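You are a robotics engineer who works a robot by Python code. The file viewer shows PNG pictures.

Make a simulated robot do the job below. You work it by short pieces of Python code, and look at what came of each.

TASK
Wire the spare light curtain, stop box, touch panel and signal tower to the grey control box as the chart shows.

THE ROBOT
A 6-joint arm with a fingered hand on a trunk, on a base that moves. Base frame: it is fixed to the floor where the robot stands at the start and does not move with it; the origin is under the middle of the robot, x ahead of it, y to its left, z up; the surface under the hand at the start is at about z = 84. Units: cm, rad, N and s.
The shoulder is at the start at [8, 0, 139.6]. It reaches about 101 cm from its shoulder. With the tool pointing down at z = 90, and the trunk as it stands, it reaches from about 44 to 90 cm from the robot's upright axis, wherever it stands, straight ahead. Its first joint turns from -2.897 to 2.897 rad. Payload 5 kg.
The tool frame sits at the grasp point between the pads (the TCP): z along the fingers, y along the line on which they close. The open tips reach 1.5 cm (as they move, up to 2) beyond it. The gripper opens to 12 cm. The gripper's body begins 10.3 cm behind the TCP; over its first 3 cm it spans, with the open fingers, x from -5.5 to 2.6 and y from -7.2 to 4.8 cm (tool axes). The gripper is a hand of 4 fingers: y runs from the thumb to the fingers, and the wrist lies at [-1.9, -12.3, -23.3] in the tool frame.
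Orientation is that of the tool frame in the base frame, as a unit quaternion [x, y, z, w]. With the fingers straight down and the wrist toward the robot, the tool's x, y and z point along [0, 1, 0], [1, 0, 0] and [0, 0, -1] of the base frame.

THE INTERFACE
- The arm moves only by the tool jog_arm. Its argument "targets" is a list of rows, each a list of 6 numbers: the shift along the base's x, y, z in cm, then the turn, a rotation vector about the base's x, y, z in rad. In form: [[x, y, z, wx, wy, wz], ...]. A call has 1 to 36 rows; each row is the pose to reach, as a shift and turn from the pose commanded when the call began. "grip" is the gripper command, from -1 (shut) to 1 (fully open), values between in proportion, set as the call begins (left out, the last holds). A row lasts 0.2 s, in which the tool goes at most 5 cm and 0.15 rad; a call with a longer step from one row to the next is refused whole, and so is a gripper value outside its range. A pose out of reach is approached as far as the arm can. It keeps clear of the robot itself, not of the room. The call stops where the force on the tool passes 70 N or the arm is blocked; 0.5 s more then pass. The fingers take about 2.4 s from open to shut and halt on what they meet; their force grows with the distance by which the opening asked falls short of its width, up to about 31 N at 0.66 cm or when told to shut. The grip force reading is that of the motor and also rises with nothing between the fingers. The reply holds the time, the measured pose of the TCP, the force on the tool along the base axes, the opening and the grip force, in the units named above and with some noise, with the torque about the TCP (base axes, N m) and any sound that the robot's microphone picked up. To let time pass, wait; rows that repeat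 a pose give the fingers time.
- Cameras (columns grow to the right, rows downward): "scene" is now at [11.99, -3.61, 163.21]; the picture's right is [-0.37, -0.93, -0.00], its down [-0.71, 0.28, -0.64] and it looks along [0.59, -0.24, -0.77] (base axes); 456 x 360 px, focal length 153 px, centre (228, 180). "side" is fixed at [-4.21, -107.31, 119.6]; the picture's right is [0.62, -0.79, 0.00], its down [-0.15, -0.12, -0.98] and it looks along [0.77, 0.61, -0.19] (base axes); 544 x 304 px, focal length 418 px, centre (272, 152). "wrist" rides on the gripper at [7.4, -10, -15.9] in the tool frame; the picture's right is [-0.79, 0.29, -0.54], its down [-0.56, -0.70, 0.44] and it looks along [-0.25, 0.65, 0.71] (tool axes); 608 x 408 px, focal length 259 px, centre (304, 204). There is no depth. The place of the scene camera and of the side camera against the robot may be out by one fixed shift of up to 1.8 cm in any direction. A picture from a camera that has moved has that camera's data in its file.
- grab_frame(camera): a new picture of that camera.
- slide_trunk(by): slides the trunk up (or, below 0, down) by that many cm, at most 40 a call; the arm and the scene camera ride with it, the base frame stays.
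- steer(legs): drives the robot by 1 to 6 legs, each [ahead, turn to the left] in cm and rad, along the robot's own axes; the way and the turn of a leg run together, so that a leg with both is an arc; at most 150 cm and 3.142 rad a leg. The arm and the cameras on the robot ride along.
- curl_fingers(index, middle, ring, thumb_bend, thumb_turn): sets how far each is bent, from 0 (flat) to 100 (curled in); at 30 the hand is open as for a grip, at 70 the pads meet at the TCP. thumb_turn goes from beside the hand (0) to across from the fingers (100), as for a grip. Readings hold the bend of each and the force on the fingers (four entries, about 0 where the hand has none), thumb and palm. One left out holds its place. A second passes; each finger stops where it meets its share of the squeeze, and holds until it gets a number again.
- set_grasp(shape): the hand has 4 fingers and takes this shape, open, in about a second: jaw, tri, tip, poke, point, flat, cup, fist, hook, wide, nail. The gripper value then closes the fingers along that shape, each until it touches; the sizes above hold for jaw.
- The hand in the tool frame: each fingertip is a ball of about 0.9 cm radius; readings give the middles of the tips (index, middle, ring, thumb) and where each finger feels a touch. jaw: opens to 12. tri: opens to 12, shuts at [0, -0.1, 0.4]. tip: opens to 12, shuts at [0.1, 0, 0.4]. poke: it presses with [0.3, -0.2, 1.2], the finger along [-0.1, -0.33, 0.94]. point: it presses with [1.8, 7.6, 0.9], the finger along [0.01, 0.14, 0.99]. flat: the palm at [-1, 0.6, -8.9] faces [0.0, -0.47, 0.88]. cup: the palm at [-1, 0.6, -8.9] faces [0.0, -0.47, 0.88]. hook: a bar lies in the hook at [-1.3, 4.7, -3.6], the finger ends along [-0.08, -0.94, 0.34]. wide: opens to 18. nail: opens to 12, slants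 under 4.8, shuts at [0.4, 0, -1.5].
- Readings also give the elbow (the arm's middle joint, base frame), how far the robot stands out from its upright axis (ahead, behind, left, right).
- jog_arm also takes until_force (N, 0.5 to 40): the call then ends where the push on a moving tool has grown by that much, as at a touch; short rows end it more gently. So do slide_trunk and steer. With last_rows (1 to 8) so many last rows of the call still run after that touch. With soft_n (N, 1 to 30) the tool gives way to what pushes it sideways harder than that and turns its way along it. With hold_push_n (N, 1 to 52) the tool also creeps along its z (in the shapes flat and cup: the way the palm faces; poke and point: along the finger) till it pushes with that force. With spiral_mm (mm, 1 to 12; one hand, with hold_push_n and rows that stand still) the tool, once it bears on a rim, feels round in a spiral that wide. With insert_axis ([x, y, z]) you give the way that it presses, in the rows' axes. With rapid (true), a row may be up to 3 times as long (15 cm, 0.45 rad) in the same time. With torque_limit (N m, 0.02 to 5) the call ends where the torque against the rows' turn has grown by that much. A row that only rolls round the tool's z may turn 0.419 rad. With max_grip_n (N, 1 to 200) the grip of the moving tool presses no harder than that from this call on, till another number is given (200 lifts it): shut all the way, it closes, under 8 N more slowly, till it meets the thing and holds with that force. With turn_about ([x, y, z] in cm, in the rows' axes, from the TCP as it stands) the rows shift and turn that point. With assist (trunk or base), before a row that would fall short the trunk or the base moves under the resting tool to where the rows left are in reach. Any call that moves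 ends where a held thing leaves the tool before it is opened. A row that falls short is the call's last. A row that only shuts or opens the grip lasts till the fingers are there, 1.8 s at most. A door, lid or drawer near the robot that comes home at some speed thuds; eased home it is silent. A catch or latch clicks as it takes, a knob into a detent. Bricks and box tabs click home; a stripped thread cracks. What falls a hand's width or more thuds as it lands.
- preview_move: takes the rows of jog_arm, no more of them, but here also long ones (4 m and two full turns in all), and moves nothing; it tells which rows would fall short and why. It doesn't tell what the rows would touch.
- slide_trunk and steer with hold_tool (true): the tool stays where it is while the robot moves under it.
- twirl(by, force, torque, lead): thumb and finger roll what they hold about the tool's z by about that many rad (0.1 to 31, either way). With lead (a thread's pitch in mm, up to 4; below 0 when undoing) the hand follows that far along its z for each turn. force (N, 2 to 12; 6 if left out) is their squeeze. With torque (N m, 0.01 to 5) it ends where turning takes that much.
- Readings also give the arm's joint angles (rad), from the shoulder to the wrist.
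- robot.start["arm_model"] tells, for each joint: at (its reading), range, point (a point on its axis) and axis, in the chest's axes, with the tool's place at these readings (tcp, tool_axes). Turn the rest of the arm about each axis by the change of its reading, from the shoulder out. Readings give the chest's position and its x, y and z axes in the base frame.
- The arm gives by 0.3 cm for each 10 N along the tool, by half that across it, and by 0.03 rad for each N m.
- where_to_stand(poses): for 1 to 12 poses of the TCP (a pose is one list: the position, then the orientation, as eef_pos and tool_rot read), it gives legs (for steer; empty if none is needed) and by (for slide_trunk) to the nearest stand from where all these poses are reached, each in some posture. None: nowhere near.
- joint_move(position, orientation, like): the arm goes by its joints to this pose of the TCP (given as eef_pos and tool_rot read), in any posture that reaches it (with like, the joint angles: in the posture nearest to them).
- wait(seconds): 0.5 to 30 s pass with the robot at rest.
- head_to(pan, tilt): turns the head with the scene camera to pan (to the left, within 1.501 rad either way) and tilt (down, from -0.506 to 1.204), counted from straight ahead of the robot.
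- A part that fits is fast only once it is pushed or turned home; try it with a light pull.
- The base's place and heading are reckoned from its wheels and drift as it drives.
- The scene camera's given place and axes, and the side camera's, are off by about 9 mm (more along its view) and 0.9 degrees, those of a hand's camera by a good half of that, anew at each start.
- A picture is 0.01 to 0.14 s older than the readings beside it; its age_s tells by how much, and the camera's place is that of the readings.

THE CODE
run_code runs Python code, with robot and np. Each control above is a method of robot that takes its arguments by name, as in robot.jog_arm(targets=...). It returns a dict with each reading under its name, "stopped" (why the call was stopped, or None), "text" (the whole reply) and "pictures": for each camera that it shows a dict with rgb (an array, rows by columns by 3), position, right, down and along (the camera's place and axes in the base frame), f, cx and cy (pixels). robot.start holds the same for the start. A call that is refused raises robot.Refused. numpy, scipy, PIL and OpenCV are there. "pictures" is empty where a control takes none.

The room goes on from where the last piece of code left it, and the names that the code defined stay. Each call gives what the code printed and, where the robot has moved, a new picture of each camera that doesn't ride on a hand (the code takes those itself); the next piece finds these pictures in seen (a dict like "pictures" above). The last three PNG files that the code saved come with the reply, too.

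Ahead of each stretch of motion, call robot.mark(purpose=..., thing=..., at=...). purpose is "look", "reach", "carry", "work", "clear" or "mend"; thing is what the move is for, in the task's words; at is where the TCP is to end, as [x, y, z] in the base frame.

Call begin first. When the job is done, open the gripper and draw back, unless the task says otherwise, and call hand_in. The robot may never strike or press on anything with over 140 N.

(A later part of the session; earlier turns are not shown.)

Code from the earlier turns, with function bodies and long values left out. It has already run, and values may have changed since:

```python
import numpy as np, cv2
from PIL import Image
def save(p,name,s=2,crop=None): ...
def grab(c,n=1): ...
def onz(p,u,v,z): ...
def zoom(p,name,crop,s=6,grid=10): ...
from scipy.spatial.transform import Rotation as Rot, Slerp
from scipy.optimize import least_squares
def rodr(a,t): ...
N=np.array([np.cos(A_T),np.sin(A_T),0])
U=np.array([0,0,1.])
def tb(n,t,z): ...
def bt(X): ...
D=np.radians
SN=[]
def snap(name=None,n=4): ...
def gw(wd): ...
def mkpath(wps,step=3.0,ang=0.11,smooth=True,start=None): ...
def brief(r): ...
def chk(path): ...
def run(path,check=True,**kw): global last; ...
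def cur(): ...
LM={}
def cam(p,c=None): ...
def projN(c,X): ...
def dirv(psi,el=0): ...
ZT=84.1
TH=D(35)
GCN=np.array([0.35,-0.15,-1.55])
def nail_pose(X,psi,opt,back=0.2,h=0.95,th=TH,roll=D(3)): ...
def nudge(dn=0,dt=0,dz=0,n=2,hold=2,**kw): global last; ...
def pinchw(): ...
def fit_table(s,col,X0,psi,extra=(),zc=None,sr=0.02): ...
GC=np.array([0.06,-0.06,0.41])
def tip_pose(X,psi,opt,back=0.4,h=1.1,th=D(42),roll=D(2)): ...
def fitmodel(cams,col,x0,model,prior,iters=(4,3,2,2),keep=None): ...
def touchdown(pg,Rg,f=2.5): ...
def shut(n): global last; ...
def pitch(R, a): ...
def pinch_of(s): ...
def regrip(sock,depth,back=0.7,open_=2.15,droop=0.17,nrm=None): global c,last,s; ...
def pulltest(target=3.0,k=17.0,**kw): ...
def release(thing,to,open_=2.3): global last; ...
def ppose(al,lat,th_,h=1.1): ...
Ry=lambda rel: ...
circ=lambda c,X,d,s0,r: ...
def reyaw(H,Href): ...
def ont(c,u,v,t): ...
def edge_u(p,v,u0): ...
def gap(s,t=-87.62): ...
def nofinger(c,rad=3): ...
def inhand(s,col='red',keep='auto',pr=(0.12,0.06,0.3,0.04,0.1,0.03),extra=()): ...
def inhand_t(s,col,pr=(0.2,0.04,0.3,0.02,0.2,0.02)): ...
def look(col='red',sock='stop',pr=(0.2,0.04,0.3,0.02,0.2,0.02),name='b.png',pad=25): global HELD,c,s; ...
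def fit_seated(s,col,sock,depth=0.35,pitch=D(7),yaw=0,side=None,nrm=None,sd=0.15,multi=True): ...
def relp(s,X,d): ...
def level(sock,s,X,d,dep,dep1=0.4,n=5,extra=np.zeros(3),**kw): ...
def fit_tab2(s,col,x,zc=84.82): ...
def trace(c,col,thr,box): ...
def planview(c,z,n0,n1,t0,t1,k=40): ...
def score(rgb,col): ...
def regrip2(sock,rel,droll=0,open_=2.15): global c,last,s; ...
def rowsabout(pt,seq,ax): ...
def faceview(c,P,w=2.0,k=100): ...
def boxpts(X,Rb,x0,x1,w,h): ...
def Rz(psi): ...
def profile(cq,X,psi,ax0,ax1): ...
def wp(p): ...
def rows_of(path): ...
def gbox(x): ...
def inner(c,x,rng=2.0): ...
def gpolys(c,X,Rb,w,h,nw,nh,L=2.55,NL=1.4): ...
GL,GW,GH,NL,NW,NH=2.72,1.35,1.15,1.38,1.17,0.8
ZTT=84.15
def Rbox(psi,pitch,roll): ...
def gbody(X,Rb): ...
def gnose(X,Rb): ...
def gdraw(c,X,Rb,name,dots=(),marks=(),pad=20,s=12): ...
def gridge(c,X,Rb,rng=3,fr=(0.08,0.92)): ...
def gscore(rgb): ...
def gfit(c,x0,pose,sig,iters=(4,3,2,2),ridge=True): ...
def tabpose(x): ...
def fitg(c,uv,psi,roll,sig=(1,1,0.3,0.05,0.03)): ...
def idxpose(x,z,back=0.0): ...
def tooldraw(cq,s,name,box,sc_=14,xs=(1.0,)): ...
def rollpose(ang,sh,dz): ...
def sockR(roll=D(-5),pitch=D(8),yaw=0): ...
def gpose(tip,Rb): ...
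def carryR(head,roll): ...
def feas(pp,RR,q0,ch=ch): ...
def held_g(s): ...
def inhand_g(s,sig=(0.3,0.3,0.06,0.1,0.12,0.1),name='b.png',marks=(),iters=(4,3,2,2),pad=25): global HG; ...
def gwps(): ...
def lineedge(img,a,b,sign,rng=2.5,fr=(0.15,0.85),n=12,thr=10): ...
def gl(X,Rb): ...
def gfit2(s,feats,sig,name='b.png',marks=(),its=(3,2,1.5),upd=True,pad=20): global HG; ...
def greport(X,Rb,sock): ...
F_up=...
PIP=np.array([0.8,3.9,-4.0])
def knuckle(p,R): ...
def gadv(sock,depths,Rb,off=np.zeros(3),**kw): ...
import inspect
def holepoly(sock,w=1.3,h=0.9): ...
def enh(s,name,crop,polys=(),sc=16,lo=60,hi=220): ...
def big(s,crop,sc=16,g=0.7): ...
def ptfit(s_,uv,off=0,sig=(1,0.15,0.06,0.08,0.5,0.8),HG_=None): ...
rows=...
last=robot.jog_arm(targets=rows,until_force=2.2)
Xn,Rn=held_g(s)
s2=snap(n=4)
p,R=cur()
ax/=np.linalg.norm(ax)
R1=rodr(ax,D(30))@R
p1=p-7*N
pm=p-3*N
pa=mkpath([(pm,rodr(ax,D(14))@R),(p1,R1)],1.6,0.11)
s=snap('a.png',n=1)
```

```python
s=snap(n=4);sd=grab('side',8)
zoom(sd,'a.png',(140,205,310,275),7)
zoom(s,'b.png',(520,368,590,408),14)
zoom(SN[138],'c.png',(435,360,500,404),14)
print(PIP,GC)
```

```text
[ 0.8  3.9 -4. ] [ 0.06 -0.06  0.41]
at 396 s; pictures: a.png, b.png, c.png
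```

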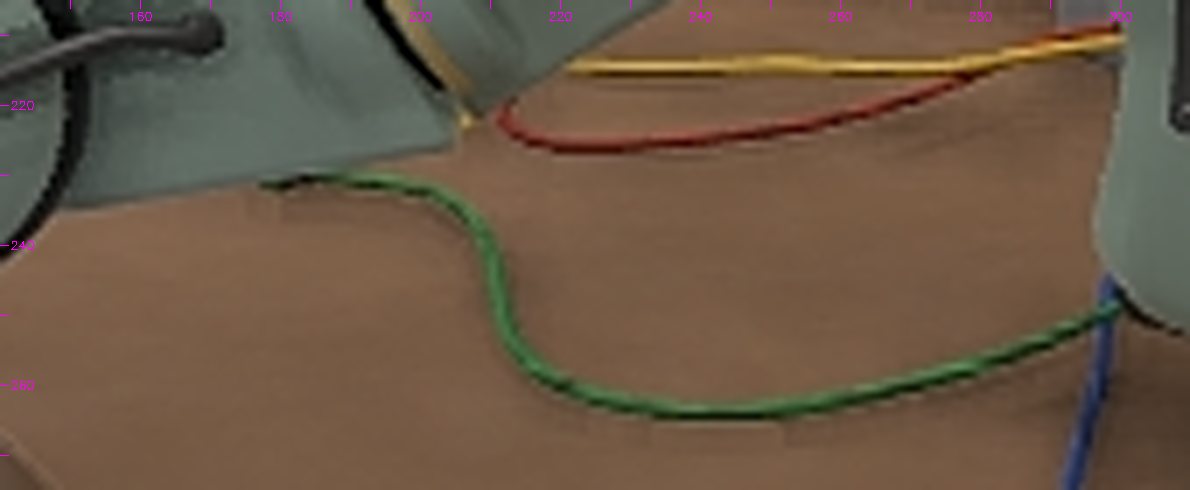

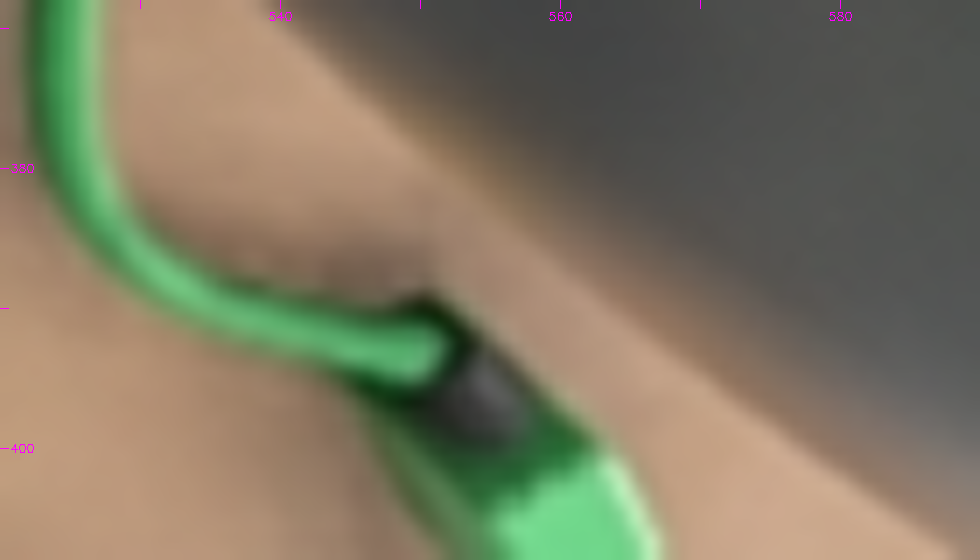

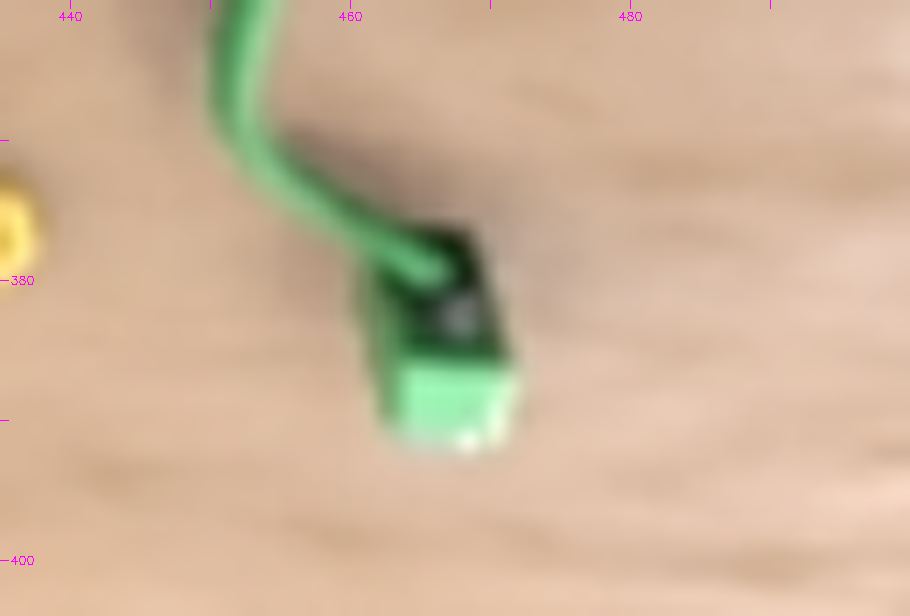

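```python
c8=cam(SN[138])
uvB=np.array([(468.5,376.2),(471.7,386.2),(463.3,386.0),(461.5,376.2),(471.0,391.8),(463.5,391.6)])
for roll in (0,np.pi/2):
    w2,h2=(GW/2,GH/2) if roll==0 else (GH/2,GW/2)
    def pts(x):
        d=dirv(x[2]);l=np.cross(U,d);X=np.array([x[0],x[1],ZTT+h2])
        return np.array([X+a*d+b*l+c_*U for a,b,c_ in ((-GL/2,w2,-h2),(-GL/2,w2,h2),(-GL/2,-w2,h2),(-GL/2,-w2,-h2),(GL/2,w2,h2),(GL/2,-w2,h2))])
    X0=onz(c8,467,385,84.8)
    r=least_squares(lambda x:(projN(c8,pts(x))-uvB).ravel(),[X0[0],X0[1],D(110)])
    print(roll,bt(np.r_[r.x[:2],84.8]),np.degrees(r.x[2])+15.1,r.fun.round(1))
```

```text
0 [ 60.4  -15.16  84.8 ] 114.94557064870894 [ 1.2  1.7  0.2 -0.2 -0.7 -0.5 -0.9  1.3  0.8 -1.1 -0.6 -1.4]
1.5707963267948966 [ 60.65 -15.62  84.8 ] 114.17988275657532 [ 0.4  0.7 -0.2  0.3  0.2  0.  -0.4  0.3  0.2 -0.6 -0.  -0.9]
at 396 s; pictures: none, as the robot has not moved
```

```python
p,R=cur()
Xe=tb(82.5,-48,84.8)
pg,Rg=tip_pose(Xe,D(10-15.1),'A',back=0.2,h=1.3,th=D(45),roll=0)
pa=mkpath([(p+tb(-0.8,-1.6,1.8),Slerp([0,1],Rot.from_matrix([R,Rg]))(0.2).as_matrix()),(pg+tb(-1.5,0,3.5),Rg)],2.0,0.12,start=(p+0.6*U,R))
pa=[(p+0.15*i*U,R) for i in range(1,5)]+pa
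print(len(pa),chk(pa))
robot.mark(purpose="mend",thing="green lead's plug: let go and come above it",at=list(map(float,pa[-1][0])))
run(pa,grip=gw(2.0),max_grip_n=10)
s=snap('a.png',n=3)
```

```text
18 every row is in reach
t 399.6 stopped None tcp(tab) [ 80.38 -48.01  89.07] F(tab) [ 0.4   0.83 -0.1 ] M [0.01, 0.04, -0.01] w 2.3 gf 0.1 ff [0.1, 0.0, 0.1, 0.0, 0.0, 0.0]
    fingertips: [[0.14, 1.94, 0.46], [-1.14, -0.41, -5.46], [-3.28, -0.83, -6.53], [0.0, -2.08, 0.27]]
    joints allow a turn about the tool's z of: [1.222, -3.491]
at 400 s; pictures: scene, side, a.png
```

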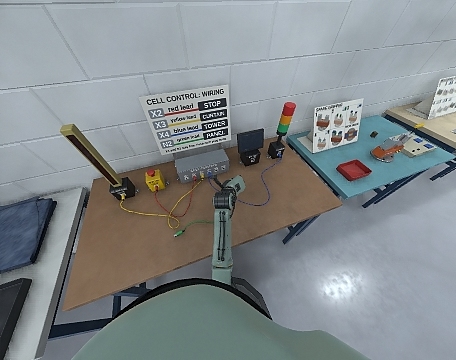

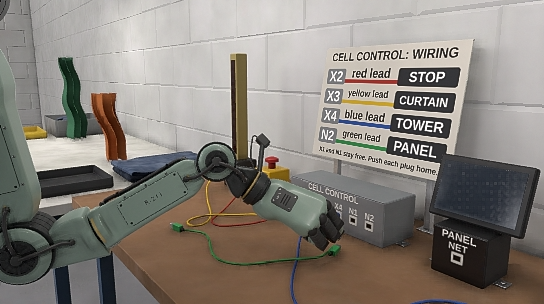

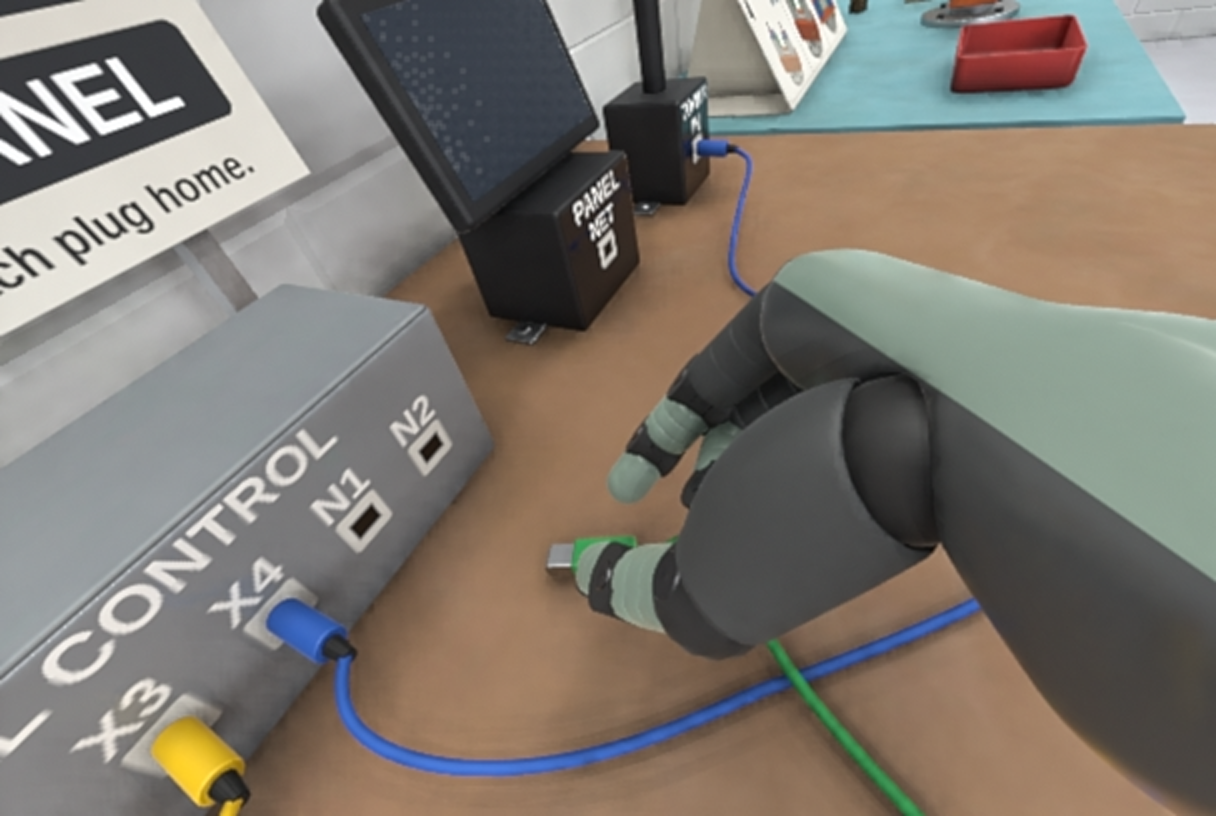

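```python
s=snap(n=8);c=cam(s)
Image.fromarray(big(s,(266,258,346,304),15)).save('a.png')
sd=grab('side',8);zoom(sd,'b.png',(315,235,355,262),24)
```

```text
at 400 s; pictures: a.png, b.png
```

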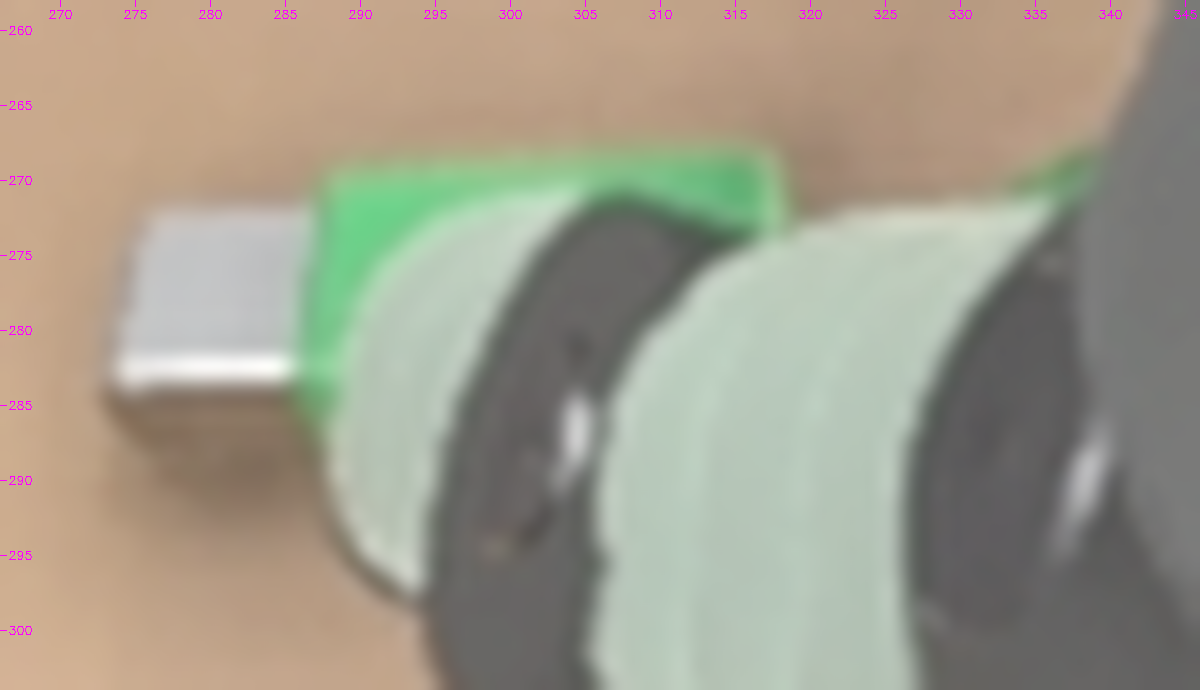

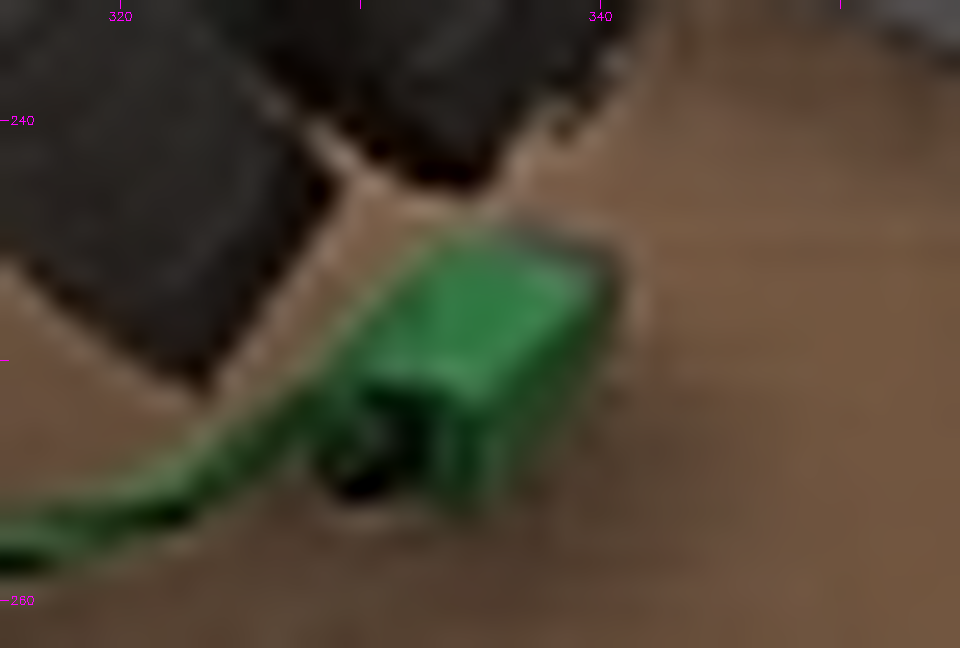

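```python
uvA=np.array([(275.8,271.7),(273.2,283.6),(287.5,269.5),(285.7,283.3),(317.5,267.6)])
for roll in (0,np.pi/2):
    w2,h2,a2,b2=(GW/2,GH/2,NW/2,NH/2) if roll==0 else (GH/2,GW/2,NH/2,NW/2)
    def pts(x):
        d=dirv(x[2]);l=np.cross(U,d);X=np.array([x[0],x[1],ZTT+h2])
        return np.array([X+a*d+b*l+c_*U for a,b,c_ in ((GL/2+NL-0.15,-a2+.03,b2),(GL/2+NL-0.15,a2-.03,b2),(GL/2,-w2+.03,h2),(GL/2,w2-.03,h2),(-GL/2,-w2+.03,h2))])
    X0=onz(c,300,278,84.8)
    r=least_squares(lambda x:(projN(c,pts(x))-uvA).ravel(),[X0[0],X0[1],D(20)])
    print(roll,bt(np.r_[r.x[:2],84.8]),np.degrees(r.x[2])+15.1,r.fun.round(1))
    if roll==0: xA=r.x.copy()
XA,RA=tabpose([xA[0],xA[1],xA[2],0,0]);gdraw(c,XA,RA,'a.png')
cs=cam(sd);gdraw(cs,XA,RA,'b.png',pad=12,s=24)
import linecache
print(TH,GCN,ZT)
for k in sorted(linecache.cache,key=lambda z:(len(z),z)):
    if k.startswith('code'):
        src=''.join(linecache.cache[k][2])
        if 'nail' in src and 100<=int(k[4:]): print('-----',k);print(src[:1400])
```

```text
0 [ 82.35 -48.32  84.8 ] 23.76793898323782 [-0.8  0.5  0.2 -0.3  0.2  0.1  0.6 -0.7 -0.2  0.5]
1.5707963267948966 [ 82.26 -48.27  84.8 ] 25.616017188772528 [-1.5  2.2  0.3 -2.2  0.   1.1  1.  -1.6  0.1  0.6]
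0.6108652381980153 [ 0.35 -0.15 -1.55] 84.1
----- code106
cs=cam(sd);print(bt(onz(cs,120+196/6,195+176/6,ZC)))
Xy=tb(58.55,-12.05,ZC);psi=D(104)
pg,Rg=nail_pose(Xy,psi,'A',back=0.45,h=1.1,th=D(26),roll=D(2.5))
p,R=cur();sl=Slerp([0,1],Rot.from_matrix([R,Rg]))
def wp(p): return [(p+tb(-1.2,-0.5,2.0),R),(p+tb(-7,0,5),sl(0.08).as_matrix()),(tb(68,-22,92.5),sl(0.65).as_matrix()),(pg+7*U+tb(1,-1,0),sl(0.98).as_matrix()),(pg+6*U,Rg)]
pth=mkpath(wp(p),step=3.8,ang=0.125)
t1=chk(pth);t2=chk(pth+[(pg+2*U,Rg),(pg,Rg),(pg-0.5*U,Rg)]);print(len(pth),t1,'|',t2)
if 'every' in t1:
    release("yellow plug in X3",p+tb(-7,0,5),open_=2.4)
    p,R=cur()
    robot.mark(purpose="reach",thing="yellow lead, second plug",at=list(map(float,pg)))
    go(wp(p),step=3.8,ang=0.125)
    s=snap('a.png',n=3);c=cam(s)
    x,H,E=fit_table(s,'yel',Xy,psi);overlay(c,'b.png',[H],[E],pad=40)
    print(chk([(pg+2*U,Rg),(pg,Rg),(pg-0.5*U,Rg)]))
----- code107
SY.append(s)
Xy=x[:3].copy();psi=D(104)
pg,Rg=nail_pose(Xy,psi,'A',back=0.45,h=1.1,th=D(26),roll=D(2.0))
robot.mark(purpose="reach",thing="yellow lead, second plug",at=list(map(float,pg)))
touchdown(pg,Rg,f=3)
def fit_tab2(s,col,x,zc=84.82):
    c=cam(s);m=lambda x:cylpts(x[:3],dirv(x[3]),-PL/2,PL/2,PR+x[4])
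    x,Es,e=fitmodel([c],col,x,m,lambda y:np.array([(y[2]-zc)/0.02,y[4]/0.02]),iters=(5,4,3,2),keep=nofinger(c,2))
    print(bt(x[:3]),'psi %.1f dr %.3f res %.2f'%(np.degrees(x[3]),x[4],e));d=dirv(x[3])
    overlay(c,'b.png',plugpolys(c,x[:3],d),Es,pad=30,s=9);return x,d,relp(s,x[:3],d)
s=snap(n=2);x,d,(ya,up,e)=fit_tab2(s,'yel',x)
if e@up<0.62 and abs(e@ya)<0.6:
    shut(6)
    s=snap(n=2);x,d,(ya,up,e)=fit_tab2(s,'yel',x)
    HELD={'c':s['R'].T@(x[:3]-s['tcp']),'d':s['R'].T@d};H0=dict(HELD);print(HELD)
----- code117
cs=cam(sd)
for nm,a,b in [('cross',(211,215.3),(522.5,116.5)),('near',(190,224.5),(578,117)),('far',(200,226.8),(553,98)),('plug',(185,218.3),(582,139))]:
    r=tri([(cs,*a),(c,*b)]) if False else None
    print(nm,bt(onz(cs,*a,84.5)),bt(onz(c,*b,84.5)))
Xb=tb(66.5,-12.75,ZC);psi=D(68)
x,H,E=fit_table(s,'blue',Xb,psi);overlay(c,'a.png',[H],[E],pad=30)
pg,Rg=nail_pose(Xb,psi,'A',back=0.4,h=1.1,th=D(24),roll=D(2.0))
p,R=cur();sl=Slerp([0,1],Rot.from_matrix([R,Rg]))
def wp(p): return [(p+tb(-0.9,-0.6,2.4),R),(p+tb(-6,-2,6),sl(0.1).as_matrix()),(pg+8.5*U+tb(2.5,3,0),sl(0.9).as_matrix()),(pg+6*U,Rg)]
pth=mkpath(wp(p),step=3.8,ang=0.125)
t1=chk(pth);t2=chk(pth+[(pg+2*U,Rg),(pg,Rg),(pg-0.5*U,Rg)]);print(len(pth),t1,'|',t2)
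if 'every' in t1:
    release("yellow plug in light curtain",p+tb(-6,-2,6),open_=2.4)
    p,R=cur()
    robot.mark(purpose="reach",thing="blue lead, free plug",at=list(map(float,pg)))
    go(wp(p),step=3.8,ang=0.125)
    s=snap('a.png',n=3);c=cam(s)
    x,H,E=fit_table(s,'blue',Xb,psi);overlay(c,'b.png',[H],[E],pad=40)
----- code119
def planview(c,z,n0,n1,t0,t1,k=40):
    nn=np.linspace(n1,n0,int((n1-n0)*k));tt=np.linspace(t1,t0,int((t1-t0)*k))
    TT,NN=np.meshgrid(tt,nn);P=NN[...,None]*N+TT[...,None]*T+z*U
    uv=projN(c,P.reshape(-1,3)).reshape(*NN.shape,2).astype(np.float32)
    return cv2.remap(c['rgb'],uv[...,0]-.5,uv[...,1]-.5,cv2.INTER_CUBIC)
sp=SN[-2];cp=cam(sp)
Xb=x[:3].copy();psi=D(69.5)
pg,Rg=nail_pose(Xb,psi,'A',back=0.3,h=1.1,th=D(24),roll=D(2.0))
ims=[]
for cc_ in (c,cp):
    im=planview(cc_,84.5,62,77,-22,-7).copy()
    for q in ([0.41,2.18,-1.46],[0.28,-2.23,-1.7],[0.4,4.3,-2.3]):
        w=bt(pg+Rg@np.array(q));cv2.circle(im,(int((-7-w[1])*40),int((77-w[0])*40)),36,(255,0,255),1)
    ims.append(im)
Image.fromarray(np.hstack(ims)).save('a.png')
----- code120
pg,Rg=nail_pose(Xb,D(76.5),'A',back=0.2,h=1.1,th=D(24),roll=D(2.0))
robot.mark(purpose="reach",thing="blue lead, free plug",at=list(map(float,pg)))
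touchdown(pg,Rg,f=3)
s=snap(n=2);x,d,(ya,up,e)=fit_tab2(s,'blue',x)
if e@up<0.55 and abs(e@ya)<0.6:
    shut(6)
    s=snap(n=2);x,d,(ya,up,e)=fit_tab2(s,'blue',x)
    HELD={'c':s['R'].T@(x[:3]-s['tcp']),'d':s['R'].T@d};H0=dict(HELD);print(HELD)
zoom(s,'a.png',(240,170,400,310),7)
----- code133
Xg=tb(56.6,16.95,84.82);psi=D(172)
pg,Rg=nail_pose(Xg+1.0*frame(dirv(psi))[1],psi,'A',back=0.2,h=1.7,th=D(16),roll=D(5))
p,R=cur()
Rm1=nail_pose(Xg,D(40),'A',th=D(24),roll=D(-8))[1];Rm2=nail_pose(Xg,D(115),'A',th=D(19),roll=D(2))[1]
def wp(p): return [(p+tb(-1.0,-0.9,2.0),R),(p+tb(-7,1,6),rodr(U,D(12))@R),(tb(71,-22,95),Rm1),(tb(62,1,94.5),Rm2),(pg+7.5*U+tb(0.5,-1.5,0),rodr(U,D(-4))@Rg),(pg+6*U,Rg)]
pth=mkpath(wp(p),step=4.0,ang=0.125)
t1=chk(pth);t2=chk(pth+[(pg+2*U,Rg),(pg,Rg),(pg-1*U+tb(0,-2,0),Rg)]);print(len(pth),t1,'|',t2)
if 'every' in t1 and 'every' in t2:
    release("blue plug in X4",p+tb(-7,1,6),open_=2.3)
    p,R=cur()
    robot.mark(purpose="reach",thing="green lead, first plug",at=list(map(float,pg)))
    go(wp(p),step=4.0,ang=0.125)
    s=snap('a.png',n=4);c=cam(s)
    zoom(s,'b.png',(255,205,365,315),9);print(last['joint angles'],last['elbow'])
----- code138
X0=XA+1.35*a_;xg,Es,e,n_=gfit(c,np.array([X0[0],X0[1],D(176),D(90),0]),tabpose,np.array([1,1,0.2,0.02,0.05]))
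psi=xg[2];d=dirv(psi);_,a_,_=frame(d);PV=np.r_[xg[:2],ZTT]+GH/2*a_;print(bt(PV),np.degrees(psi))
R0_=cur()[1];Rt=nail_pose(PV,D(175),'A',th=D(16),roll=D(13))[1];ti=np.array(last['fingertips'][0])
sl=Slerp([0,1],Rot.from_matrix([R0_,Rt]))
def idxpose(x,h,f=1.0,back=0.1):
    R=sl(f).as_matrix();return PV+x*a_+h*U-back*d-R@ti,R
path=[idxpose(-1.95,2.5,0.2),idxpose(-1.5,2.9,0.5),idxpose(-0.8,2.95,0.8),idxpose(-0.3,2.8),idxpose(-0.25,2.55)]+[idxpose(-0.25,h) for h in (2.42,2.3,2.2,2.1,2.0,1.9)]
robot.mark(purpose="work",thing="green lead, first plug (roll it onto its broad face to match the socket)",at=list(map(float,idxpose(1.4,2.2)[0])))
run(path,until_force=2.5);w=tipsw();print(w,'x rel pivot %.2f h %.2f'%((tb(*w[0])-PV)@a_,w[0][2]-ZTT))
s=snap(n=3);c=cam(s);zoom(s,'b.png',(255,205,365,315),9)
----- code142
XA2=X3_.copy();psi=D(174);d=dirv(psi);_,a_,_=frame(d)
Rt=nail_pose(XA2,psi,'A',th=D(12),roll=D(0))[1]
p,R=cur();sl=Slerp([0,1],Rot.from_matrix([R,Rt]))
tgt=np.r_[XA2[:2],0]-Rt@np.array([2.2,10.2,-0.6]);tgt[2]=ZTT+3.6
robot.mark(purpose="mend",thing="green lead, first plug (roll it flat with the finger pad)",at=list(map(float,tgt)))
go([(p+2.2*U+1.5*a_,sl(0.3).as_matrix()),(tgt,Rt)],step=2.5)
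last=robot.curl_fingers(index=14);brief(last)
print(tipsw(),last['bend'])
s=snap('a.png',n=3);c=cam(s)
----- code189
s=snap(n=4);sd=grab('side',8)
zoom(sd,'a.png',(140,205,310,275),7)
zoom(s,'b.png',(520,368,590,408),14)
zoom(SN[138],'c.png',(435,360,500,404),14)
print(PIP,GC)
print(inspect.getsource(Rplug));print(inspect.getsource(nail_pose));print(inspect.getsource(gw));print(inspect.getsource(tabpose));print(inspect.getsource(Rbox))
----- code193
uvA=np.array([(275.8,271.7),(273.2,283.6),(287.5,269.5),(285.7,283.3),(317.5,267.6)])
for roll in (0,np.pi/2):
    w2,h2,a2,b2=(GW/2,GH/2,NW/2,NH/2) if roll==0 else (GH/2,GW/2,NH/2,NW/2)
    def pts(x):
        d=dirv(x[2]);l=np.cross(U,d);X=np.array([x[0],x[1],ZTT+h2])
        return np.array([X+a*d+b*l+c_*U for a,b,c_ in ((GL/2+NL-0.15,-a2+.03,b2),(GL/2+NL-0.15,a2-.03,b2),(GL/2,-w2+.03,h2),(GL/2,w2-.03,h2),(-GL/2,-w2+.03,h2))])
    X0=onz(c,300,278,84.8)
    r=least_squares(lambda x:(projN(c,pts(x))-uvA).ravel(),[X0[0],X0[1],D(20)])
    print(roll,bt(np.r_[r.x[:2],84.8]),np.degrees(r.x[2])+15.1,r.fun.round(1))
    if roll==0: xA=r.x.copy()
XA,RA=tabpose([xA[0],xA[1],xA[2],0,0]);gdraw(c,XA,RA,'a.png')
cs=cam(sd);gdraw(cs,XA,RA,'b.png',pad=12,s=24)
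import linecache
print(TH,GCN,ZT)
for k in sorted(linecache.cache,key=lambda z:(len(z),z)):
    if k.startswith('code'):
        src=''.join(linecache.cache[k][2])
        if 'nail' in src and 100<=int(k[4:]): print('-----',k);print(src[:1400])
at 400 s; pictures: a.png, b.png
```

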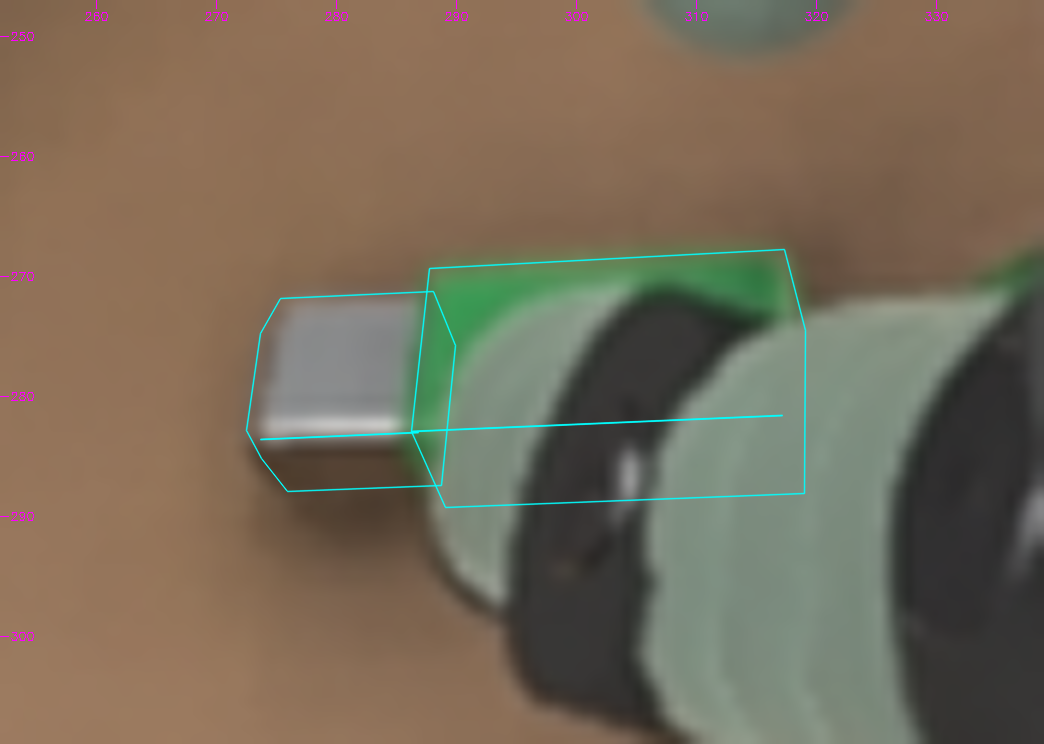

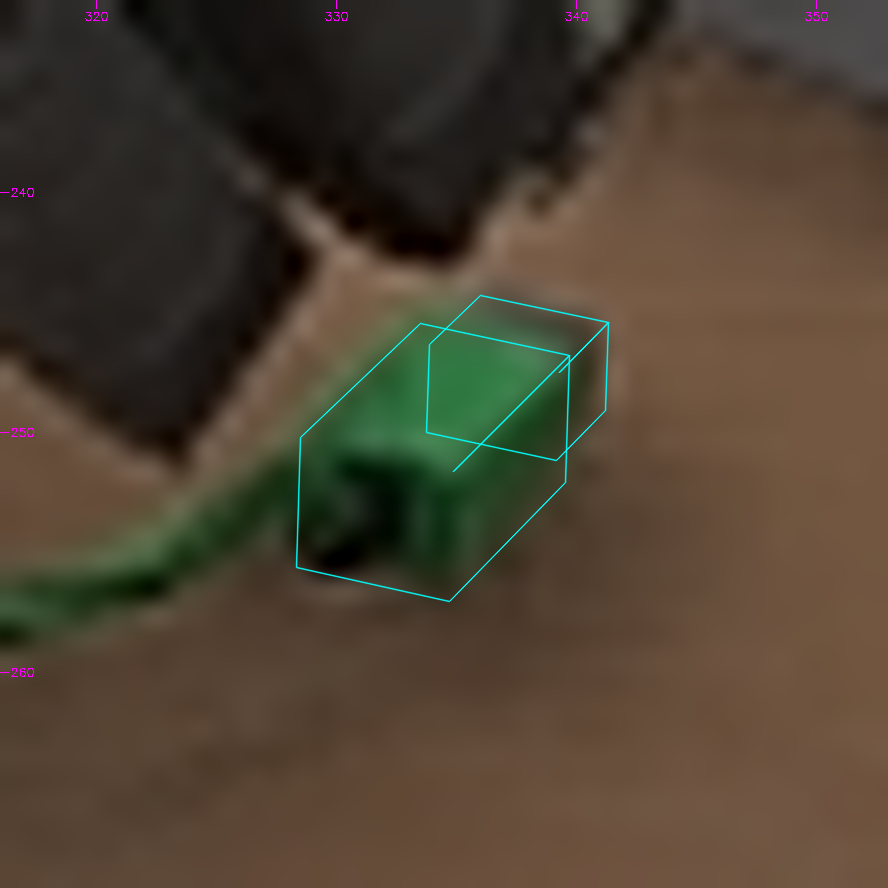

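```python
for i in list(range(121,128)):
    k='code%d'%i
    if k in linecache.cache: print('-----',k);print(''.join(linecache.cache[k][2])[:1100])
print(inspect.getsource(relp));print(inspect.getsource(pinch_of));print(F_up)
for q in SN[60:100]:
    tp=q['tips'];w=[bt(q['tcp']+q['R']@tp[i]) for i in range(4)]
    if min(w[0][2],w[3][2])<85.6: print(q['id'],'tips',tp[0],tp[3],'z idx %.2f thumb %.2f'%(w[0][2]-ZTT,w[3][2]-ZTT),'th %.0f roll %.1f'%(np.degrees(np.arcsin(q['R'][2,0])),np.degrees(np.arcsin(q['R'][2,1]))))
```

```text
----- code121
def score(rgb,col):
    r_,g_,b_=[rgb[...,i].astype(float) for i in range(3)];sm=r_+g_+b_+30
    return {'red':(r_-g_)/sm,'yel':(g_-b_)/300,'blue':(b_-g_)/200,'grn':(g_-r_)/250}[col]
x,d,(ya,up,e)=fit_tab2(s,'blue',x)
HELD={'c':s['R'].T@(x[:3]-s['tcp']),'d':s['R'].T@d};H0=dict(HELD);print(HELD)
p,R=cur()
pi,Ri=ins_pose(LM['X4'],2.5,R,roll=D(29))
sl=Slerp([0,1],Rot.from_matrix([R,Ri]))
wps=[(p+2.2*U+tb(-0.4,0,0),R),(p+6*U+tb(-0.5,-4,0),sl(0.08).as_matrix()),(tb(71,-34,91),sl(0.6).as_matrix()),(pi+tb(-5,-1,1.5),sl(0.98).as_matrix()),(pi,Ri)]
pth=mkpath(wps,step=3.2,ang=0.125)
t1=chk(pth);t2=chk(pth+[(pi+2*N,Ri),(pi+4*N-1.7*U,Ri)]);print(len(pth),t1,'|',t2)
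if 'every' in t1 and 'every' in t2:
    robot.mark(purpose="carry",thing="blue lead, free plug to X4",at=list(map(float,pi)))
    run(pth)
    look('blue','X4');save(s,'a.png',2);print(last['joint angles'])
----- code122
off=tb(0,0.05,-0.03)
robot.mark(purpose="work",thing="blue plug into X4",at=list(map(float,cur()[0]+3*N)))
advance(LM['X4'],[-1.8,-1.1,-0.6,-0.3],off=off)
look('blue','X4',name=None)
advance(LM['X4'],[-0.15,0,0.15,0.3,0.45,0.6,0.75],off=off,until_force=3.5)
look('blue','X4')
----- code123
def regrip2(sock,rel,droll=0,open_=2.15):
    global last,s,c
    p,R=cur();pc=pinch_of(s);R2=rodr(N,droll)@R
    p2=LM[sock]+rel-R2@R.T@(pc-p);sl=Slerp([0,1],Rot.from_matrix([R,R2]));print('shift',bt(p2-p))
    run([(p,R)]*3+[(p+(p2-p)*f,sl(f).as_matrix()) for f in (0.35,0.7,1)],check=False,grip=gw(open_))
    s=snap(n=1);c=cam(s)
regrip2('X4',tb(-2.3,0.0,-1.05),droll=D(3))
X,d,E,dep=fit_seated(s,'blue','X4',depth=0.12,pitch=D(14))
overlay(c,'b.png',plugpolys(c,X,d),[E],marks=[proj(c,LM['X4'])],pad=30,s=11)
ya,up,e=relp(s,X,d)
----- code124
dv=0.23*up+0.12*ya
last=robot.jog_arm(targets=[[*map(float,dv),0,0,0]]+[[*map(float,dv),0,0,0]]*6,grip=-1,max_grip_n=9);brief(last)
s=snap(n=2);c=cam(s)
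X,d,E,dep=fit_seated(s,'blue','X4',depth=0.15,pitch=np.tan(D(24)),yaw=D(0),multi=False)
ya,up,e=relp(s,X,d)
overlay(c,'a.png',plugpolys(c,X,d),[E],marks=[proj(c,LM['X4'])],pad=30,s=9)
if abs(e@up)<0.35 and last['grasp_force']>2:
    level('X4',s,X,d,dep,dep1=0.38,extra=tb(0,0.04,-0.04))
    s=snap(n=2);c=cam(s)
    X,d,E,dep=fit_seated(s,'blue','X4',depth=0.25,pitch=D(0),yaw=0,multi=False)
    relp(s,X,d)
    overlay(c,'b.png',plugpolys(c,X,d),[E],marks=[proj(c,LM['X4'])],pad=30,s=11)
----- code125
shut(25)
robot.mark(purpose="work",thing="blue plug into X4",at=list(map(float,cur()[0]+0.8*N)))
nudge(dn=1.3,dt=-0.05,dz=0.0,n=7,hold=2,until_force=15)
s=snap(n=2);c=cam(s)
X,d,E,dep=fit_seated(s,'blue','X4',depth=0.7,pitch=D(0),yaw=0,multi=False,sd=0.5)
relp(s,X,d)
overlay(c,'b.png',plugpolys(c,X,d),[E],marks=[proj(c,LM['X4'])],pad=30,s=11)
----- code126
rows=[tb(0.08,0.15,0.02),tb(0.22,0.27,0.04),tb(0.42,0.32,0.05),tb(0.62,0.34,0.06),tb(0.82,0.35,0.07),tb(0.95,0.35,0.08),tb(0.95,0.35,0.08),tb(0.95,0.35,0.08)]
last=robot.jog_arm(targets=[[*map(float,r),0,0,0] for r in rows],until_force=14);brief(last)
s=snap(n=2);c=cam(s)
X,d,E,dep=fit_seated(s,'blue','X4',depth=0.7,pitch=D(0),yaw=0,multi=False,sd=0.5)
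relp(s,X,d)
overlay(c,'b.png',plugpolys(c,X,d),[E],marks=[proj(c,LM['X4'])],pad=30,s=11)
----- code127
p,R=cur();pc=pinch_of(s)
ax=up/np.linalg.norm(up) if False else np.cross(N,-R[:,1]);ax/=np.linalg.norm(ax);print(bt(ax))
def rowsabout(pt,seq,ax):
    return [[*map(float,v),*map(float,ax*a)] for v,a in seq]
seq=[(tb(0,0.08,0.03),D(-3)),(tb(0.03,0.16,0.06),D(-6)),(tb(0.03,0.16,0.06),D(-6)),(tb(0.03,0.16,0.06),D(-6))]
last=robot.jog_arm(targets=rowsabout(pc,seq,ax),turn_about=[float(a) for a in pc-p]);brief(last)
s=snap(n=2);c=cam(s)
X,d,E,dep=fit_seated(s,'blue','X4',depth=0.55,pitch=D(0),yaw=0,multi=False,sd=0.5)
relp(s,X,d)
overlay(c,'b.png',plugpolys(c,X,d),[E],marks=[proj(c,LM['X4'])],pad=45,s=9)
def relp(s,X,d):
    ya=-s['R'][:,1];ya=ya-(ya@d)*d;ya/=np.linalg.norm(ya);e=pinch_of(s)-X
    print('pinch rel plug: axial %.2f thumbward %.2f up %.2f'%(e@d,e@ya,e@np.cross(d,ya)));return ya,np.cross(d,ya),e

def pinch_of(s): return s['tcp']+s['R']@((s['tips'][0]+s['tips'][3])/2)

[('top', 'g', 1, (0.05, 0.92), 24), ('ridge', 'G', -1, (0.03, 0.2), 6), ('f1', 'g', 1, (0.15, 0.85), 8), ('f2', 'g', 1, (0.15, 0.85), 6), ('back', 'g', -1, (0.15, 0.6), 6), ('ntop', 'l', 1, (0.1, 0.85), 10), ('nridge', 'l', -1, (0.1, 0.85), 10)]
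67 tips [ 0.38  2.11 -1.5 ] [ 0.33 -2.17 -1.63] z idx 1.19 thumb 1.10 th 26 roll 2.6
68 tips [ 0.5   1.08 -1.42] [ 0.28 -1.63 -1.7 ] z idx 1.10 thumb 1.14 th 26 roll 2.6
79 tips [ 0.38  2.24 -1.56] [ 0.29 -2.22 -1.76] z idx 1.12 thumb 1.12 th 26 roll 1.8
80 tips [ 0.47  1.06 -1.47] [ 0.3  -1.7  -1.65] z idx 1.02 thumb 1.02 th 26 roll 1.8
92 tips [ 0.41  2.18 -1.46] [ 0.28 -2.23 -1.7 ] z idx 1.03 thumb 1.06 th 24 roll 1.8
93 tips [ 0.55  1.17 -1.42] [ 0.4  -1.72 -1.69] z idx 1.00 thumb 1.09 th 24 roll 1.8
at 400 s; pictures: none, as the robot has not moved
```

```python
psi=xA[2]
pg,Rg=nail_pose(XA,psi,'A',back=0.25,h=1.1,th=D(26),roll=D(2))
Hc={'c':Rg.T@(XA-pg),'R':Rg.T@np.column_stack([dirv(psi),-np.cross(U,dirv(psi)),-U])}
HG=Hc
pi,Ri=gpose(LM['N2']-1.0*N,sockR(0,0));pe,Re=gpose(LM['N2']+1.6*N,sockR(0,0))
pa=mkpath([(pg+2.6*U,Rg)],0.8,0.06)
print(len(pa),chk(pa+[(pg,Rg),(pg-0.5*U,Rg),(pi,Ri),(pe,Re)]))
robot.mark(purpose="reach",thing="green lead, first plug",at=list(map(float,pg)))
last=robot.set_grasp(shape='nail');brief(last)
pa=mkpath([(pg+2.6*U,Rg)],0.8,0.045)
run(pa,grip=gw(2.4),max_grip_n=6)
s=snap('a.png',n=4);c=cam(s)
gdraw(c,XA,RA,'b.png')
```

```text
9 every row is in reach
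t 400.5 stopped None tcp(tab) [ 80.37 -48.02  89.02] F(tab) [-0.09 -0.44  0.5 ] M [-0.02, 0.02, 0.02] w 10.86 gf 0.1 ff [0.0, 0.1, 0.0, 0.1, 0.1, 0.1]
    fingertips: [[-0.02, 6.77, 0.31], [-1.14, -0.41, -5.46], [-3.28, -0.83, -6.53], [0.03, -6.95, 0.26]]
t 403.3 stopped None tcp(tab) [ 82.44 -48.49  86.3 ] F(tab) [ 0.85 -0.08 -0.1 ] M [-0.01, 0.0, -0.02] w 2.45 gf 0.2 ff [0.0, 0.1, 0.0, 0.0, 0.0, 0.0]
    fingertips: [[0.42, 2.03, -1.34], [-1.12, -0.47, -5.47], [-3.28, -0.83, -6.53], [0.28, -2.22, -1.61]]
    joints allow a turn about the tool's z of: [1.222, -2.967]
at 403 s; pictures: scene, side, a.png, b.png
```

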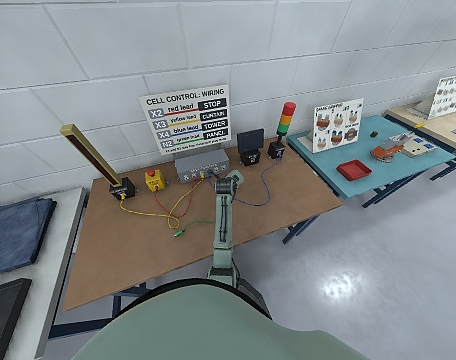

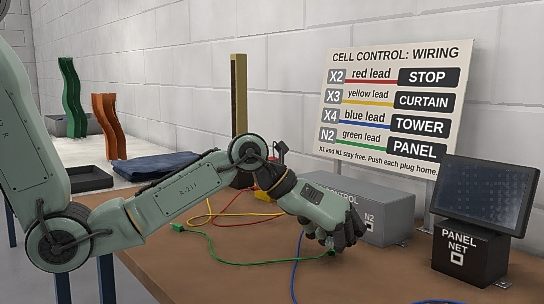

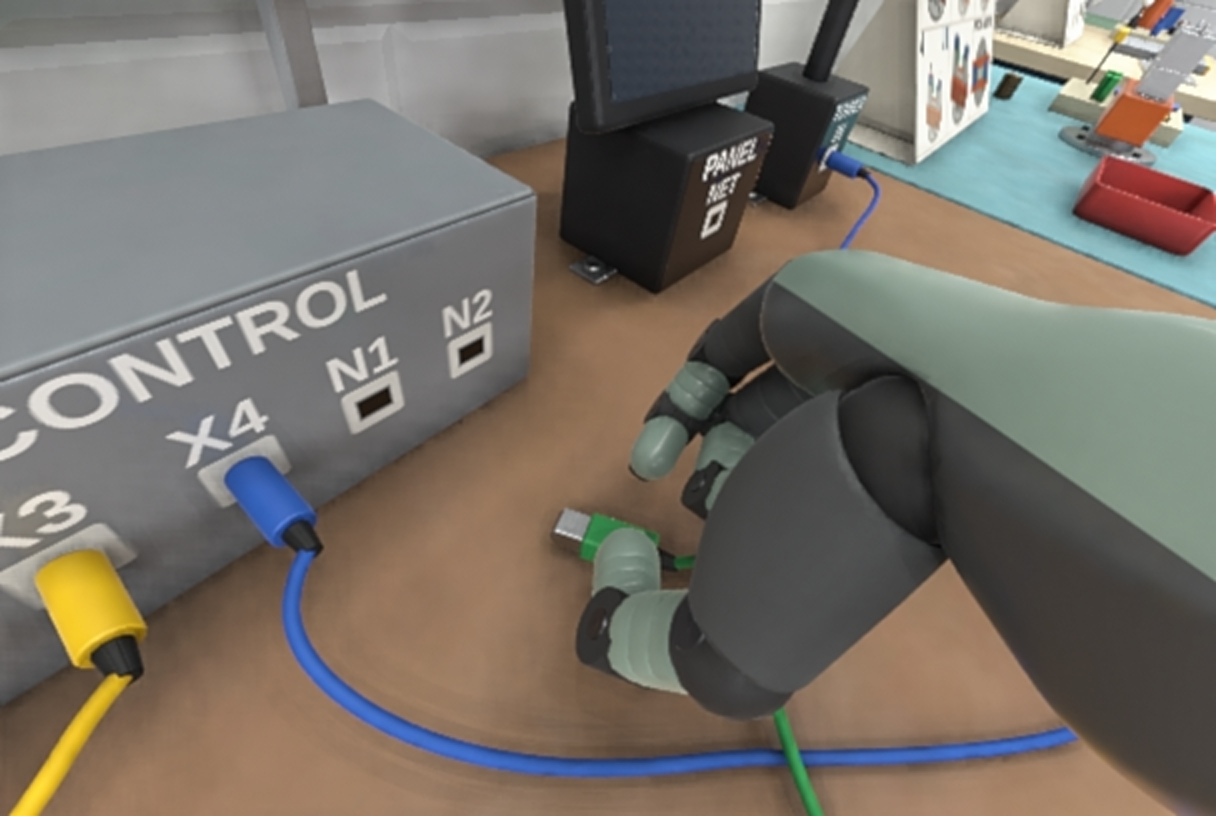

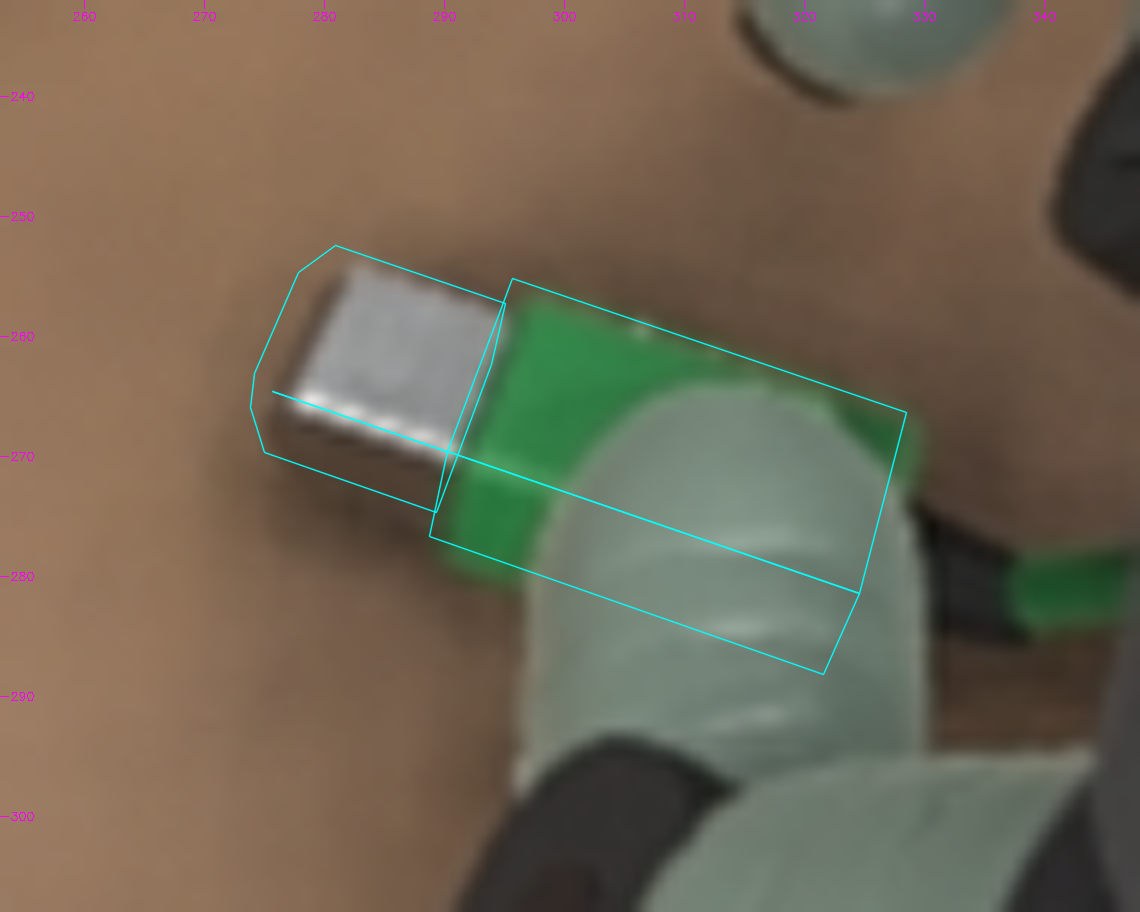

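```python
xa,XA,RA,EA=fitg(c,XA-0.12*dirv(psi),psi,0,sig=(0.3,0.3,0.05,0.01,0.01))
pg,Rg=nail_pose(XA,xa[2],'A',back=0.2,h=1.1,th=D(26),roll=D(2))
touchdown(pg,Rg,f=3)
s=snap(n=2);c=cam(s)
xa,XA,RA,EA=fitg(c,XA,xa[2],0,sig=(0.3,0.3,0.05,0.01,0.01))
ya,up,e=relp(s,XA,RA[:,0]);gdraw(c,XA,RA,'a.png',EA)
if abs(e@up)<0.7 and abs(e@ya)<0.45:
    shut(8)
    s=snap(n=3);c=cam(s)
    xa,XA,RA,EA=fitg(c,XA,xa[2],0,sig=(0.3,0.3,0.1,0.1,0.05))
    relp(s,XA,RA[:,0]);gdraw(c,XA,RA,'b.png',EA)
```

```text
[ 82.26 -48.33  84.73] [ 8.94 -0.04] 0.32 39
t 405.9 stopped stopped in row 9: the force on the tool changed by as much as was asked; the commanded pose now lies on the row's line, as far along as the tool got tcp(tab) [ 82.57 -48.51  83.53] F(tab) [-0.39 -1.24  0.7 ] M [0.04, 0.01, 0.05] w 2.42 gf 0.0 ff [0.0, 0.0, 0.0, 0.0, 0.4, 0.0]
    fingertips: [[0.42, 2.25, -1.46], [-1.12, -0.47, -5.47], [-3.28, -0.83, -6.53], [0.26, -2.27, -1.69]]
    touch: [-, -, -, [-0.23, -2.31, -0.83]]
    joints allow a turn about the tool's z of: [1.396, -3.142]
    stopped in row 9: the force on the tool changed by as much as was asked; the commanded pose now lies on the row's line, as far along as the tool got
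err [ 0.01 -0.11 -0.04] [array([ 83.18, -50.68,  85.19]), array([ 81.09, -46.66,  85.18])]
[ 82.3  -48.5   84.73] [4.33 0.12] 0.55 50
pinch rel plug: axial -0.21 thumbward -0.13 up 0.45
t 407.0 stopped None tcp(tab) [ 82.59 -48.51  83.49] F(tab) [-0.45  0.91  0.1 ] M [0.02, 0.03, -0.03] w 1.12 gf 7.0 ff [4.7, 0.0, 0.0, 0.0, 5.3, 0.0]
    mean force: [-0.25, -0.27, 0.54]
    fingertips: [[0.51, 1.17, -1.53], [-1.16, -0.39, -5.84], [-3.33, -0.73, -6.76], [0.34, -1.74, -1.73]]
    touch: [[0.5, 0.49, -1.6], -, -, [0.24, -1.09, -1.55]]
    joints allow a turn about the tool's z of: [1.396, -3.142]
[array([ 82.8 , -49.67,  85.24]), array([ 81.37, -47.12,  85.25])]
[ 82.31 -48.51  84.79] [7.87 3.54] 0.67 35
pinch rel plug: axial -0.16 thumbward 0.18 up 0.46
at 407 s; pictures: scene, side, a.png, b.png
```

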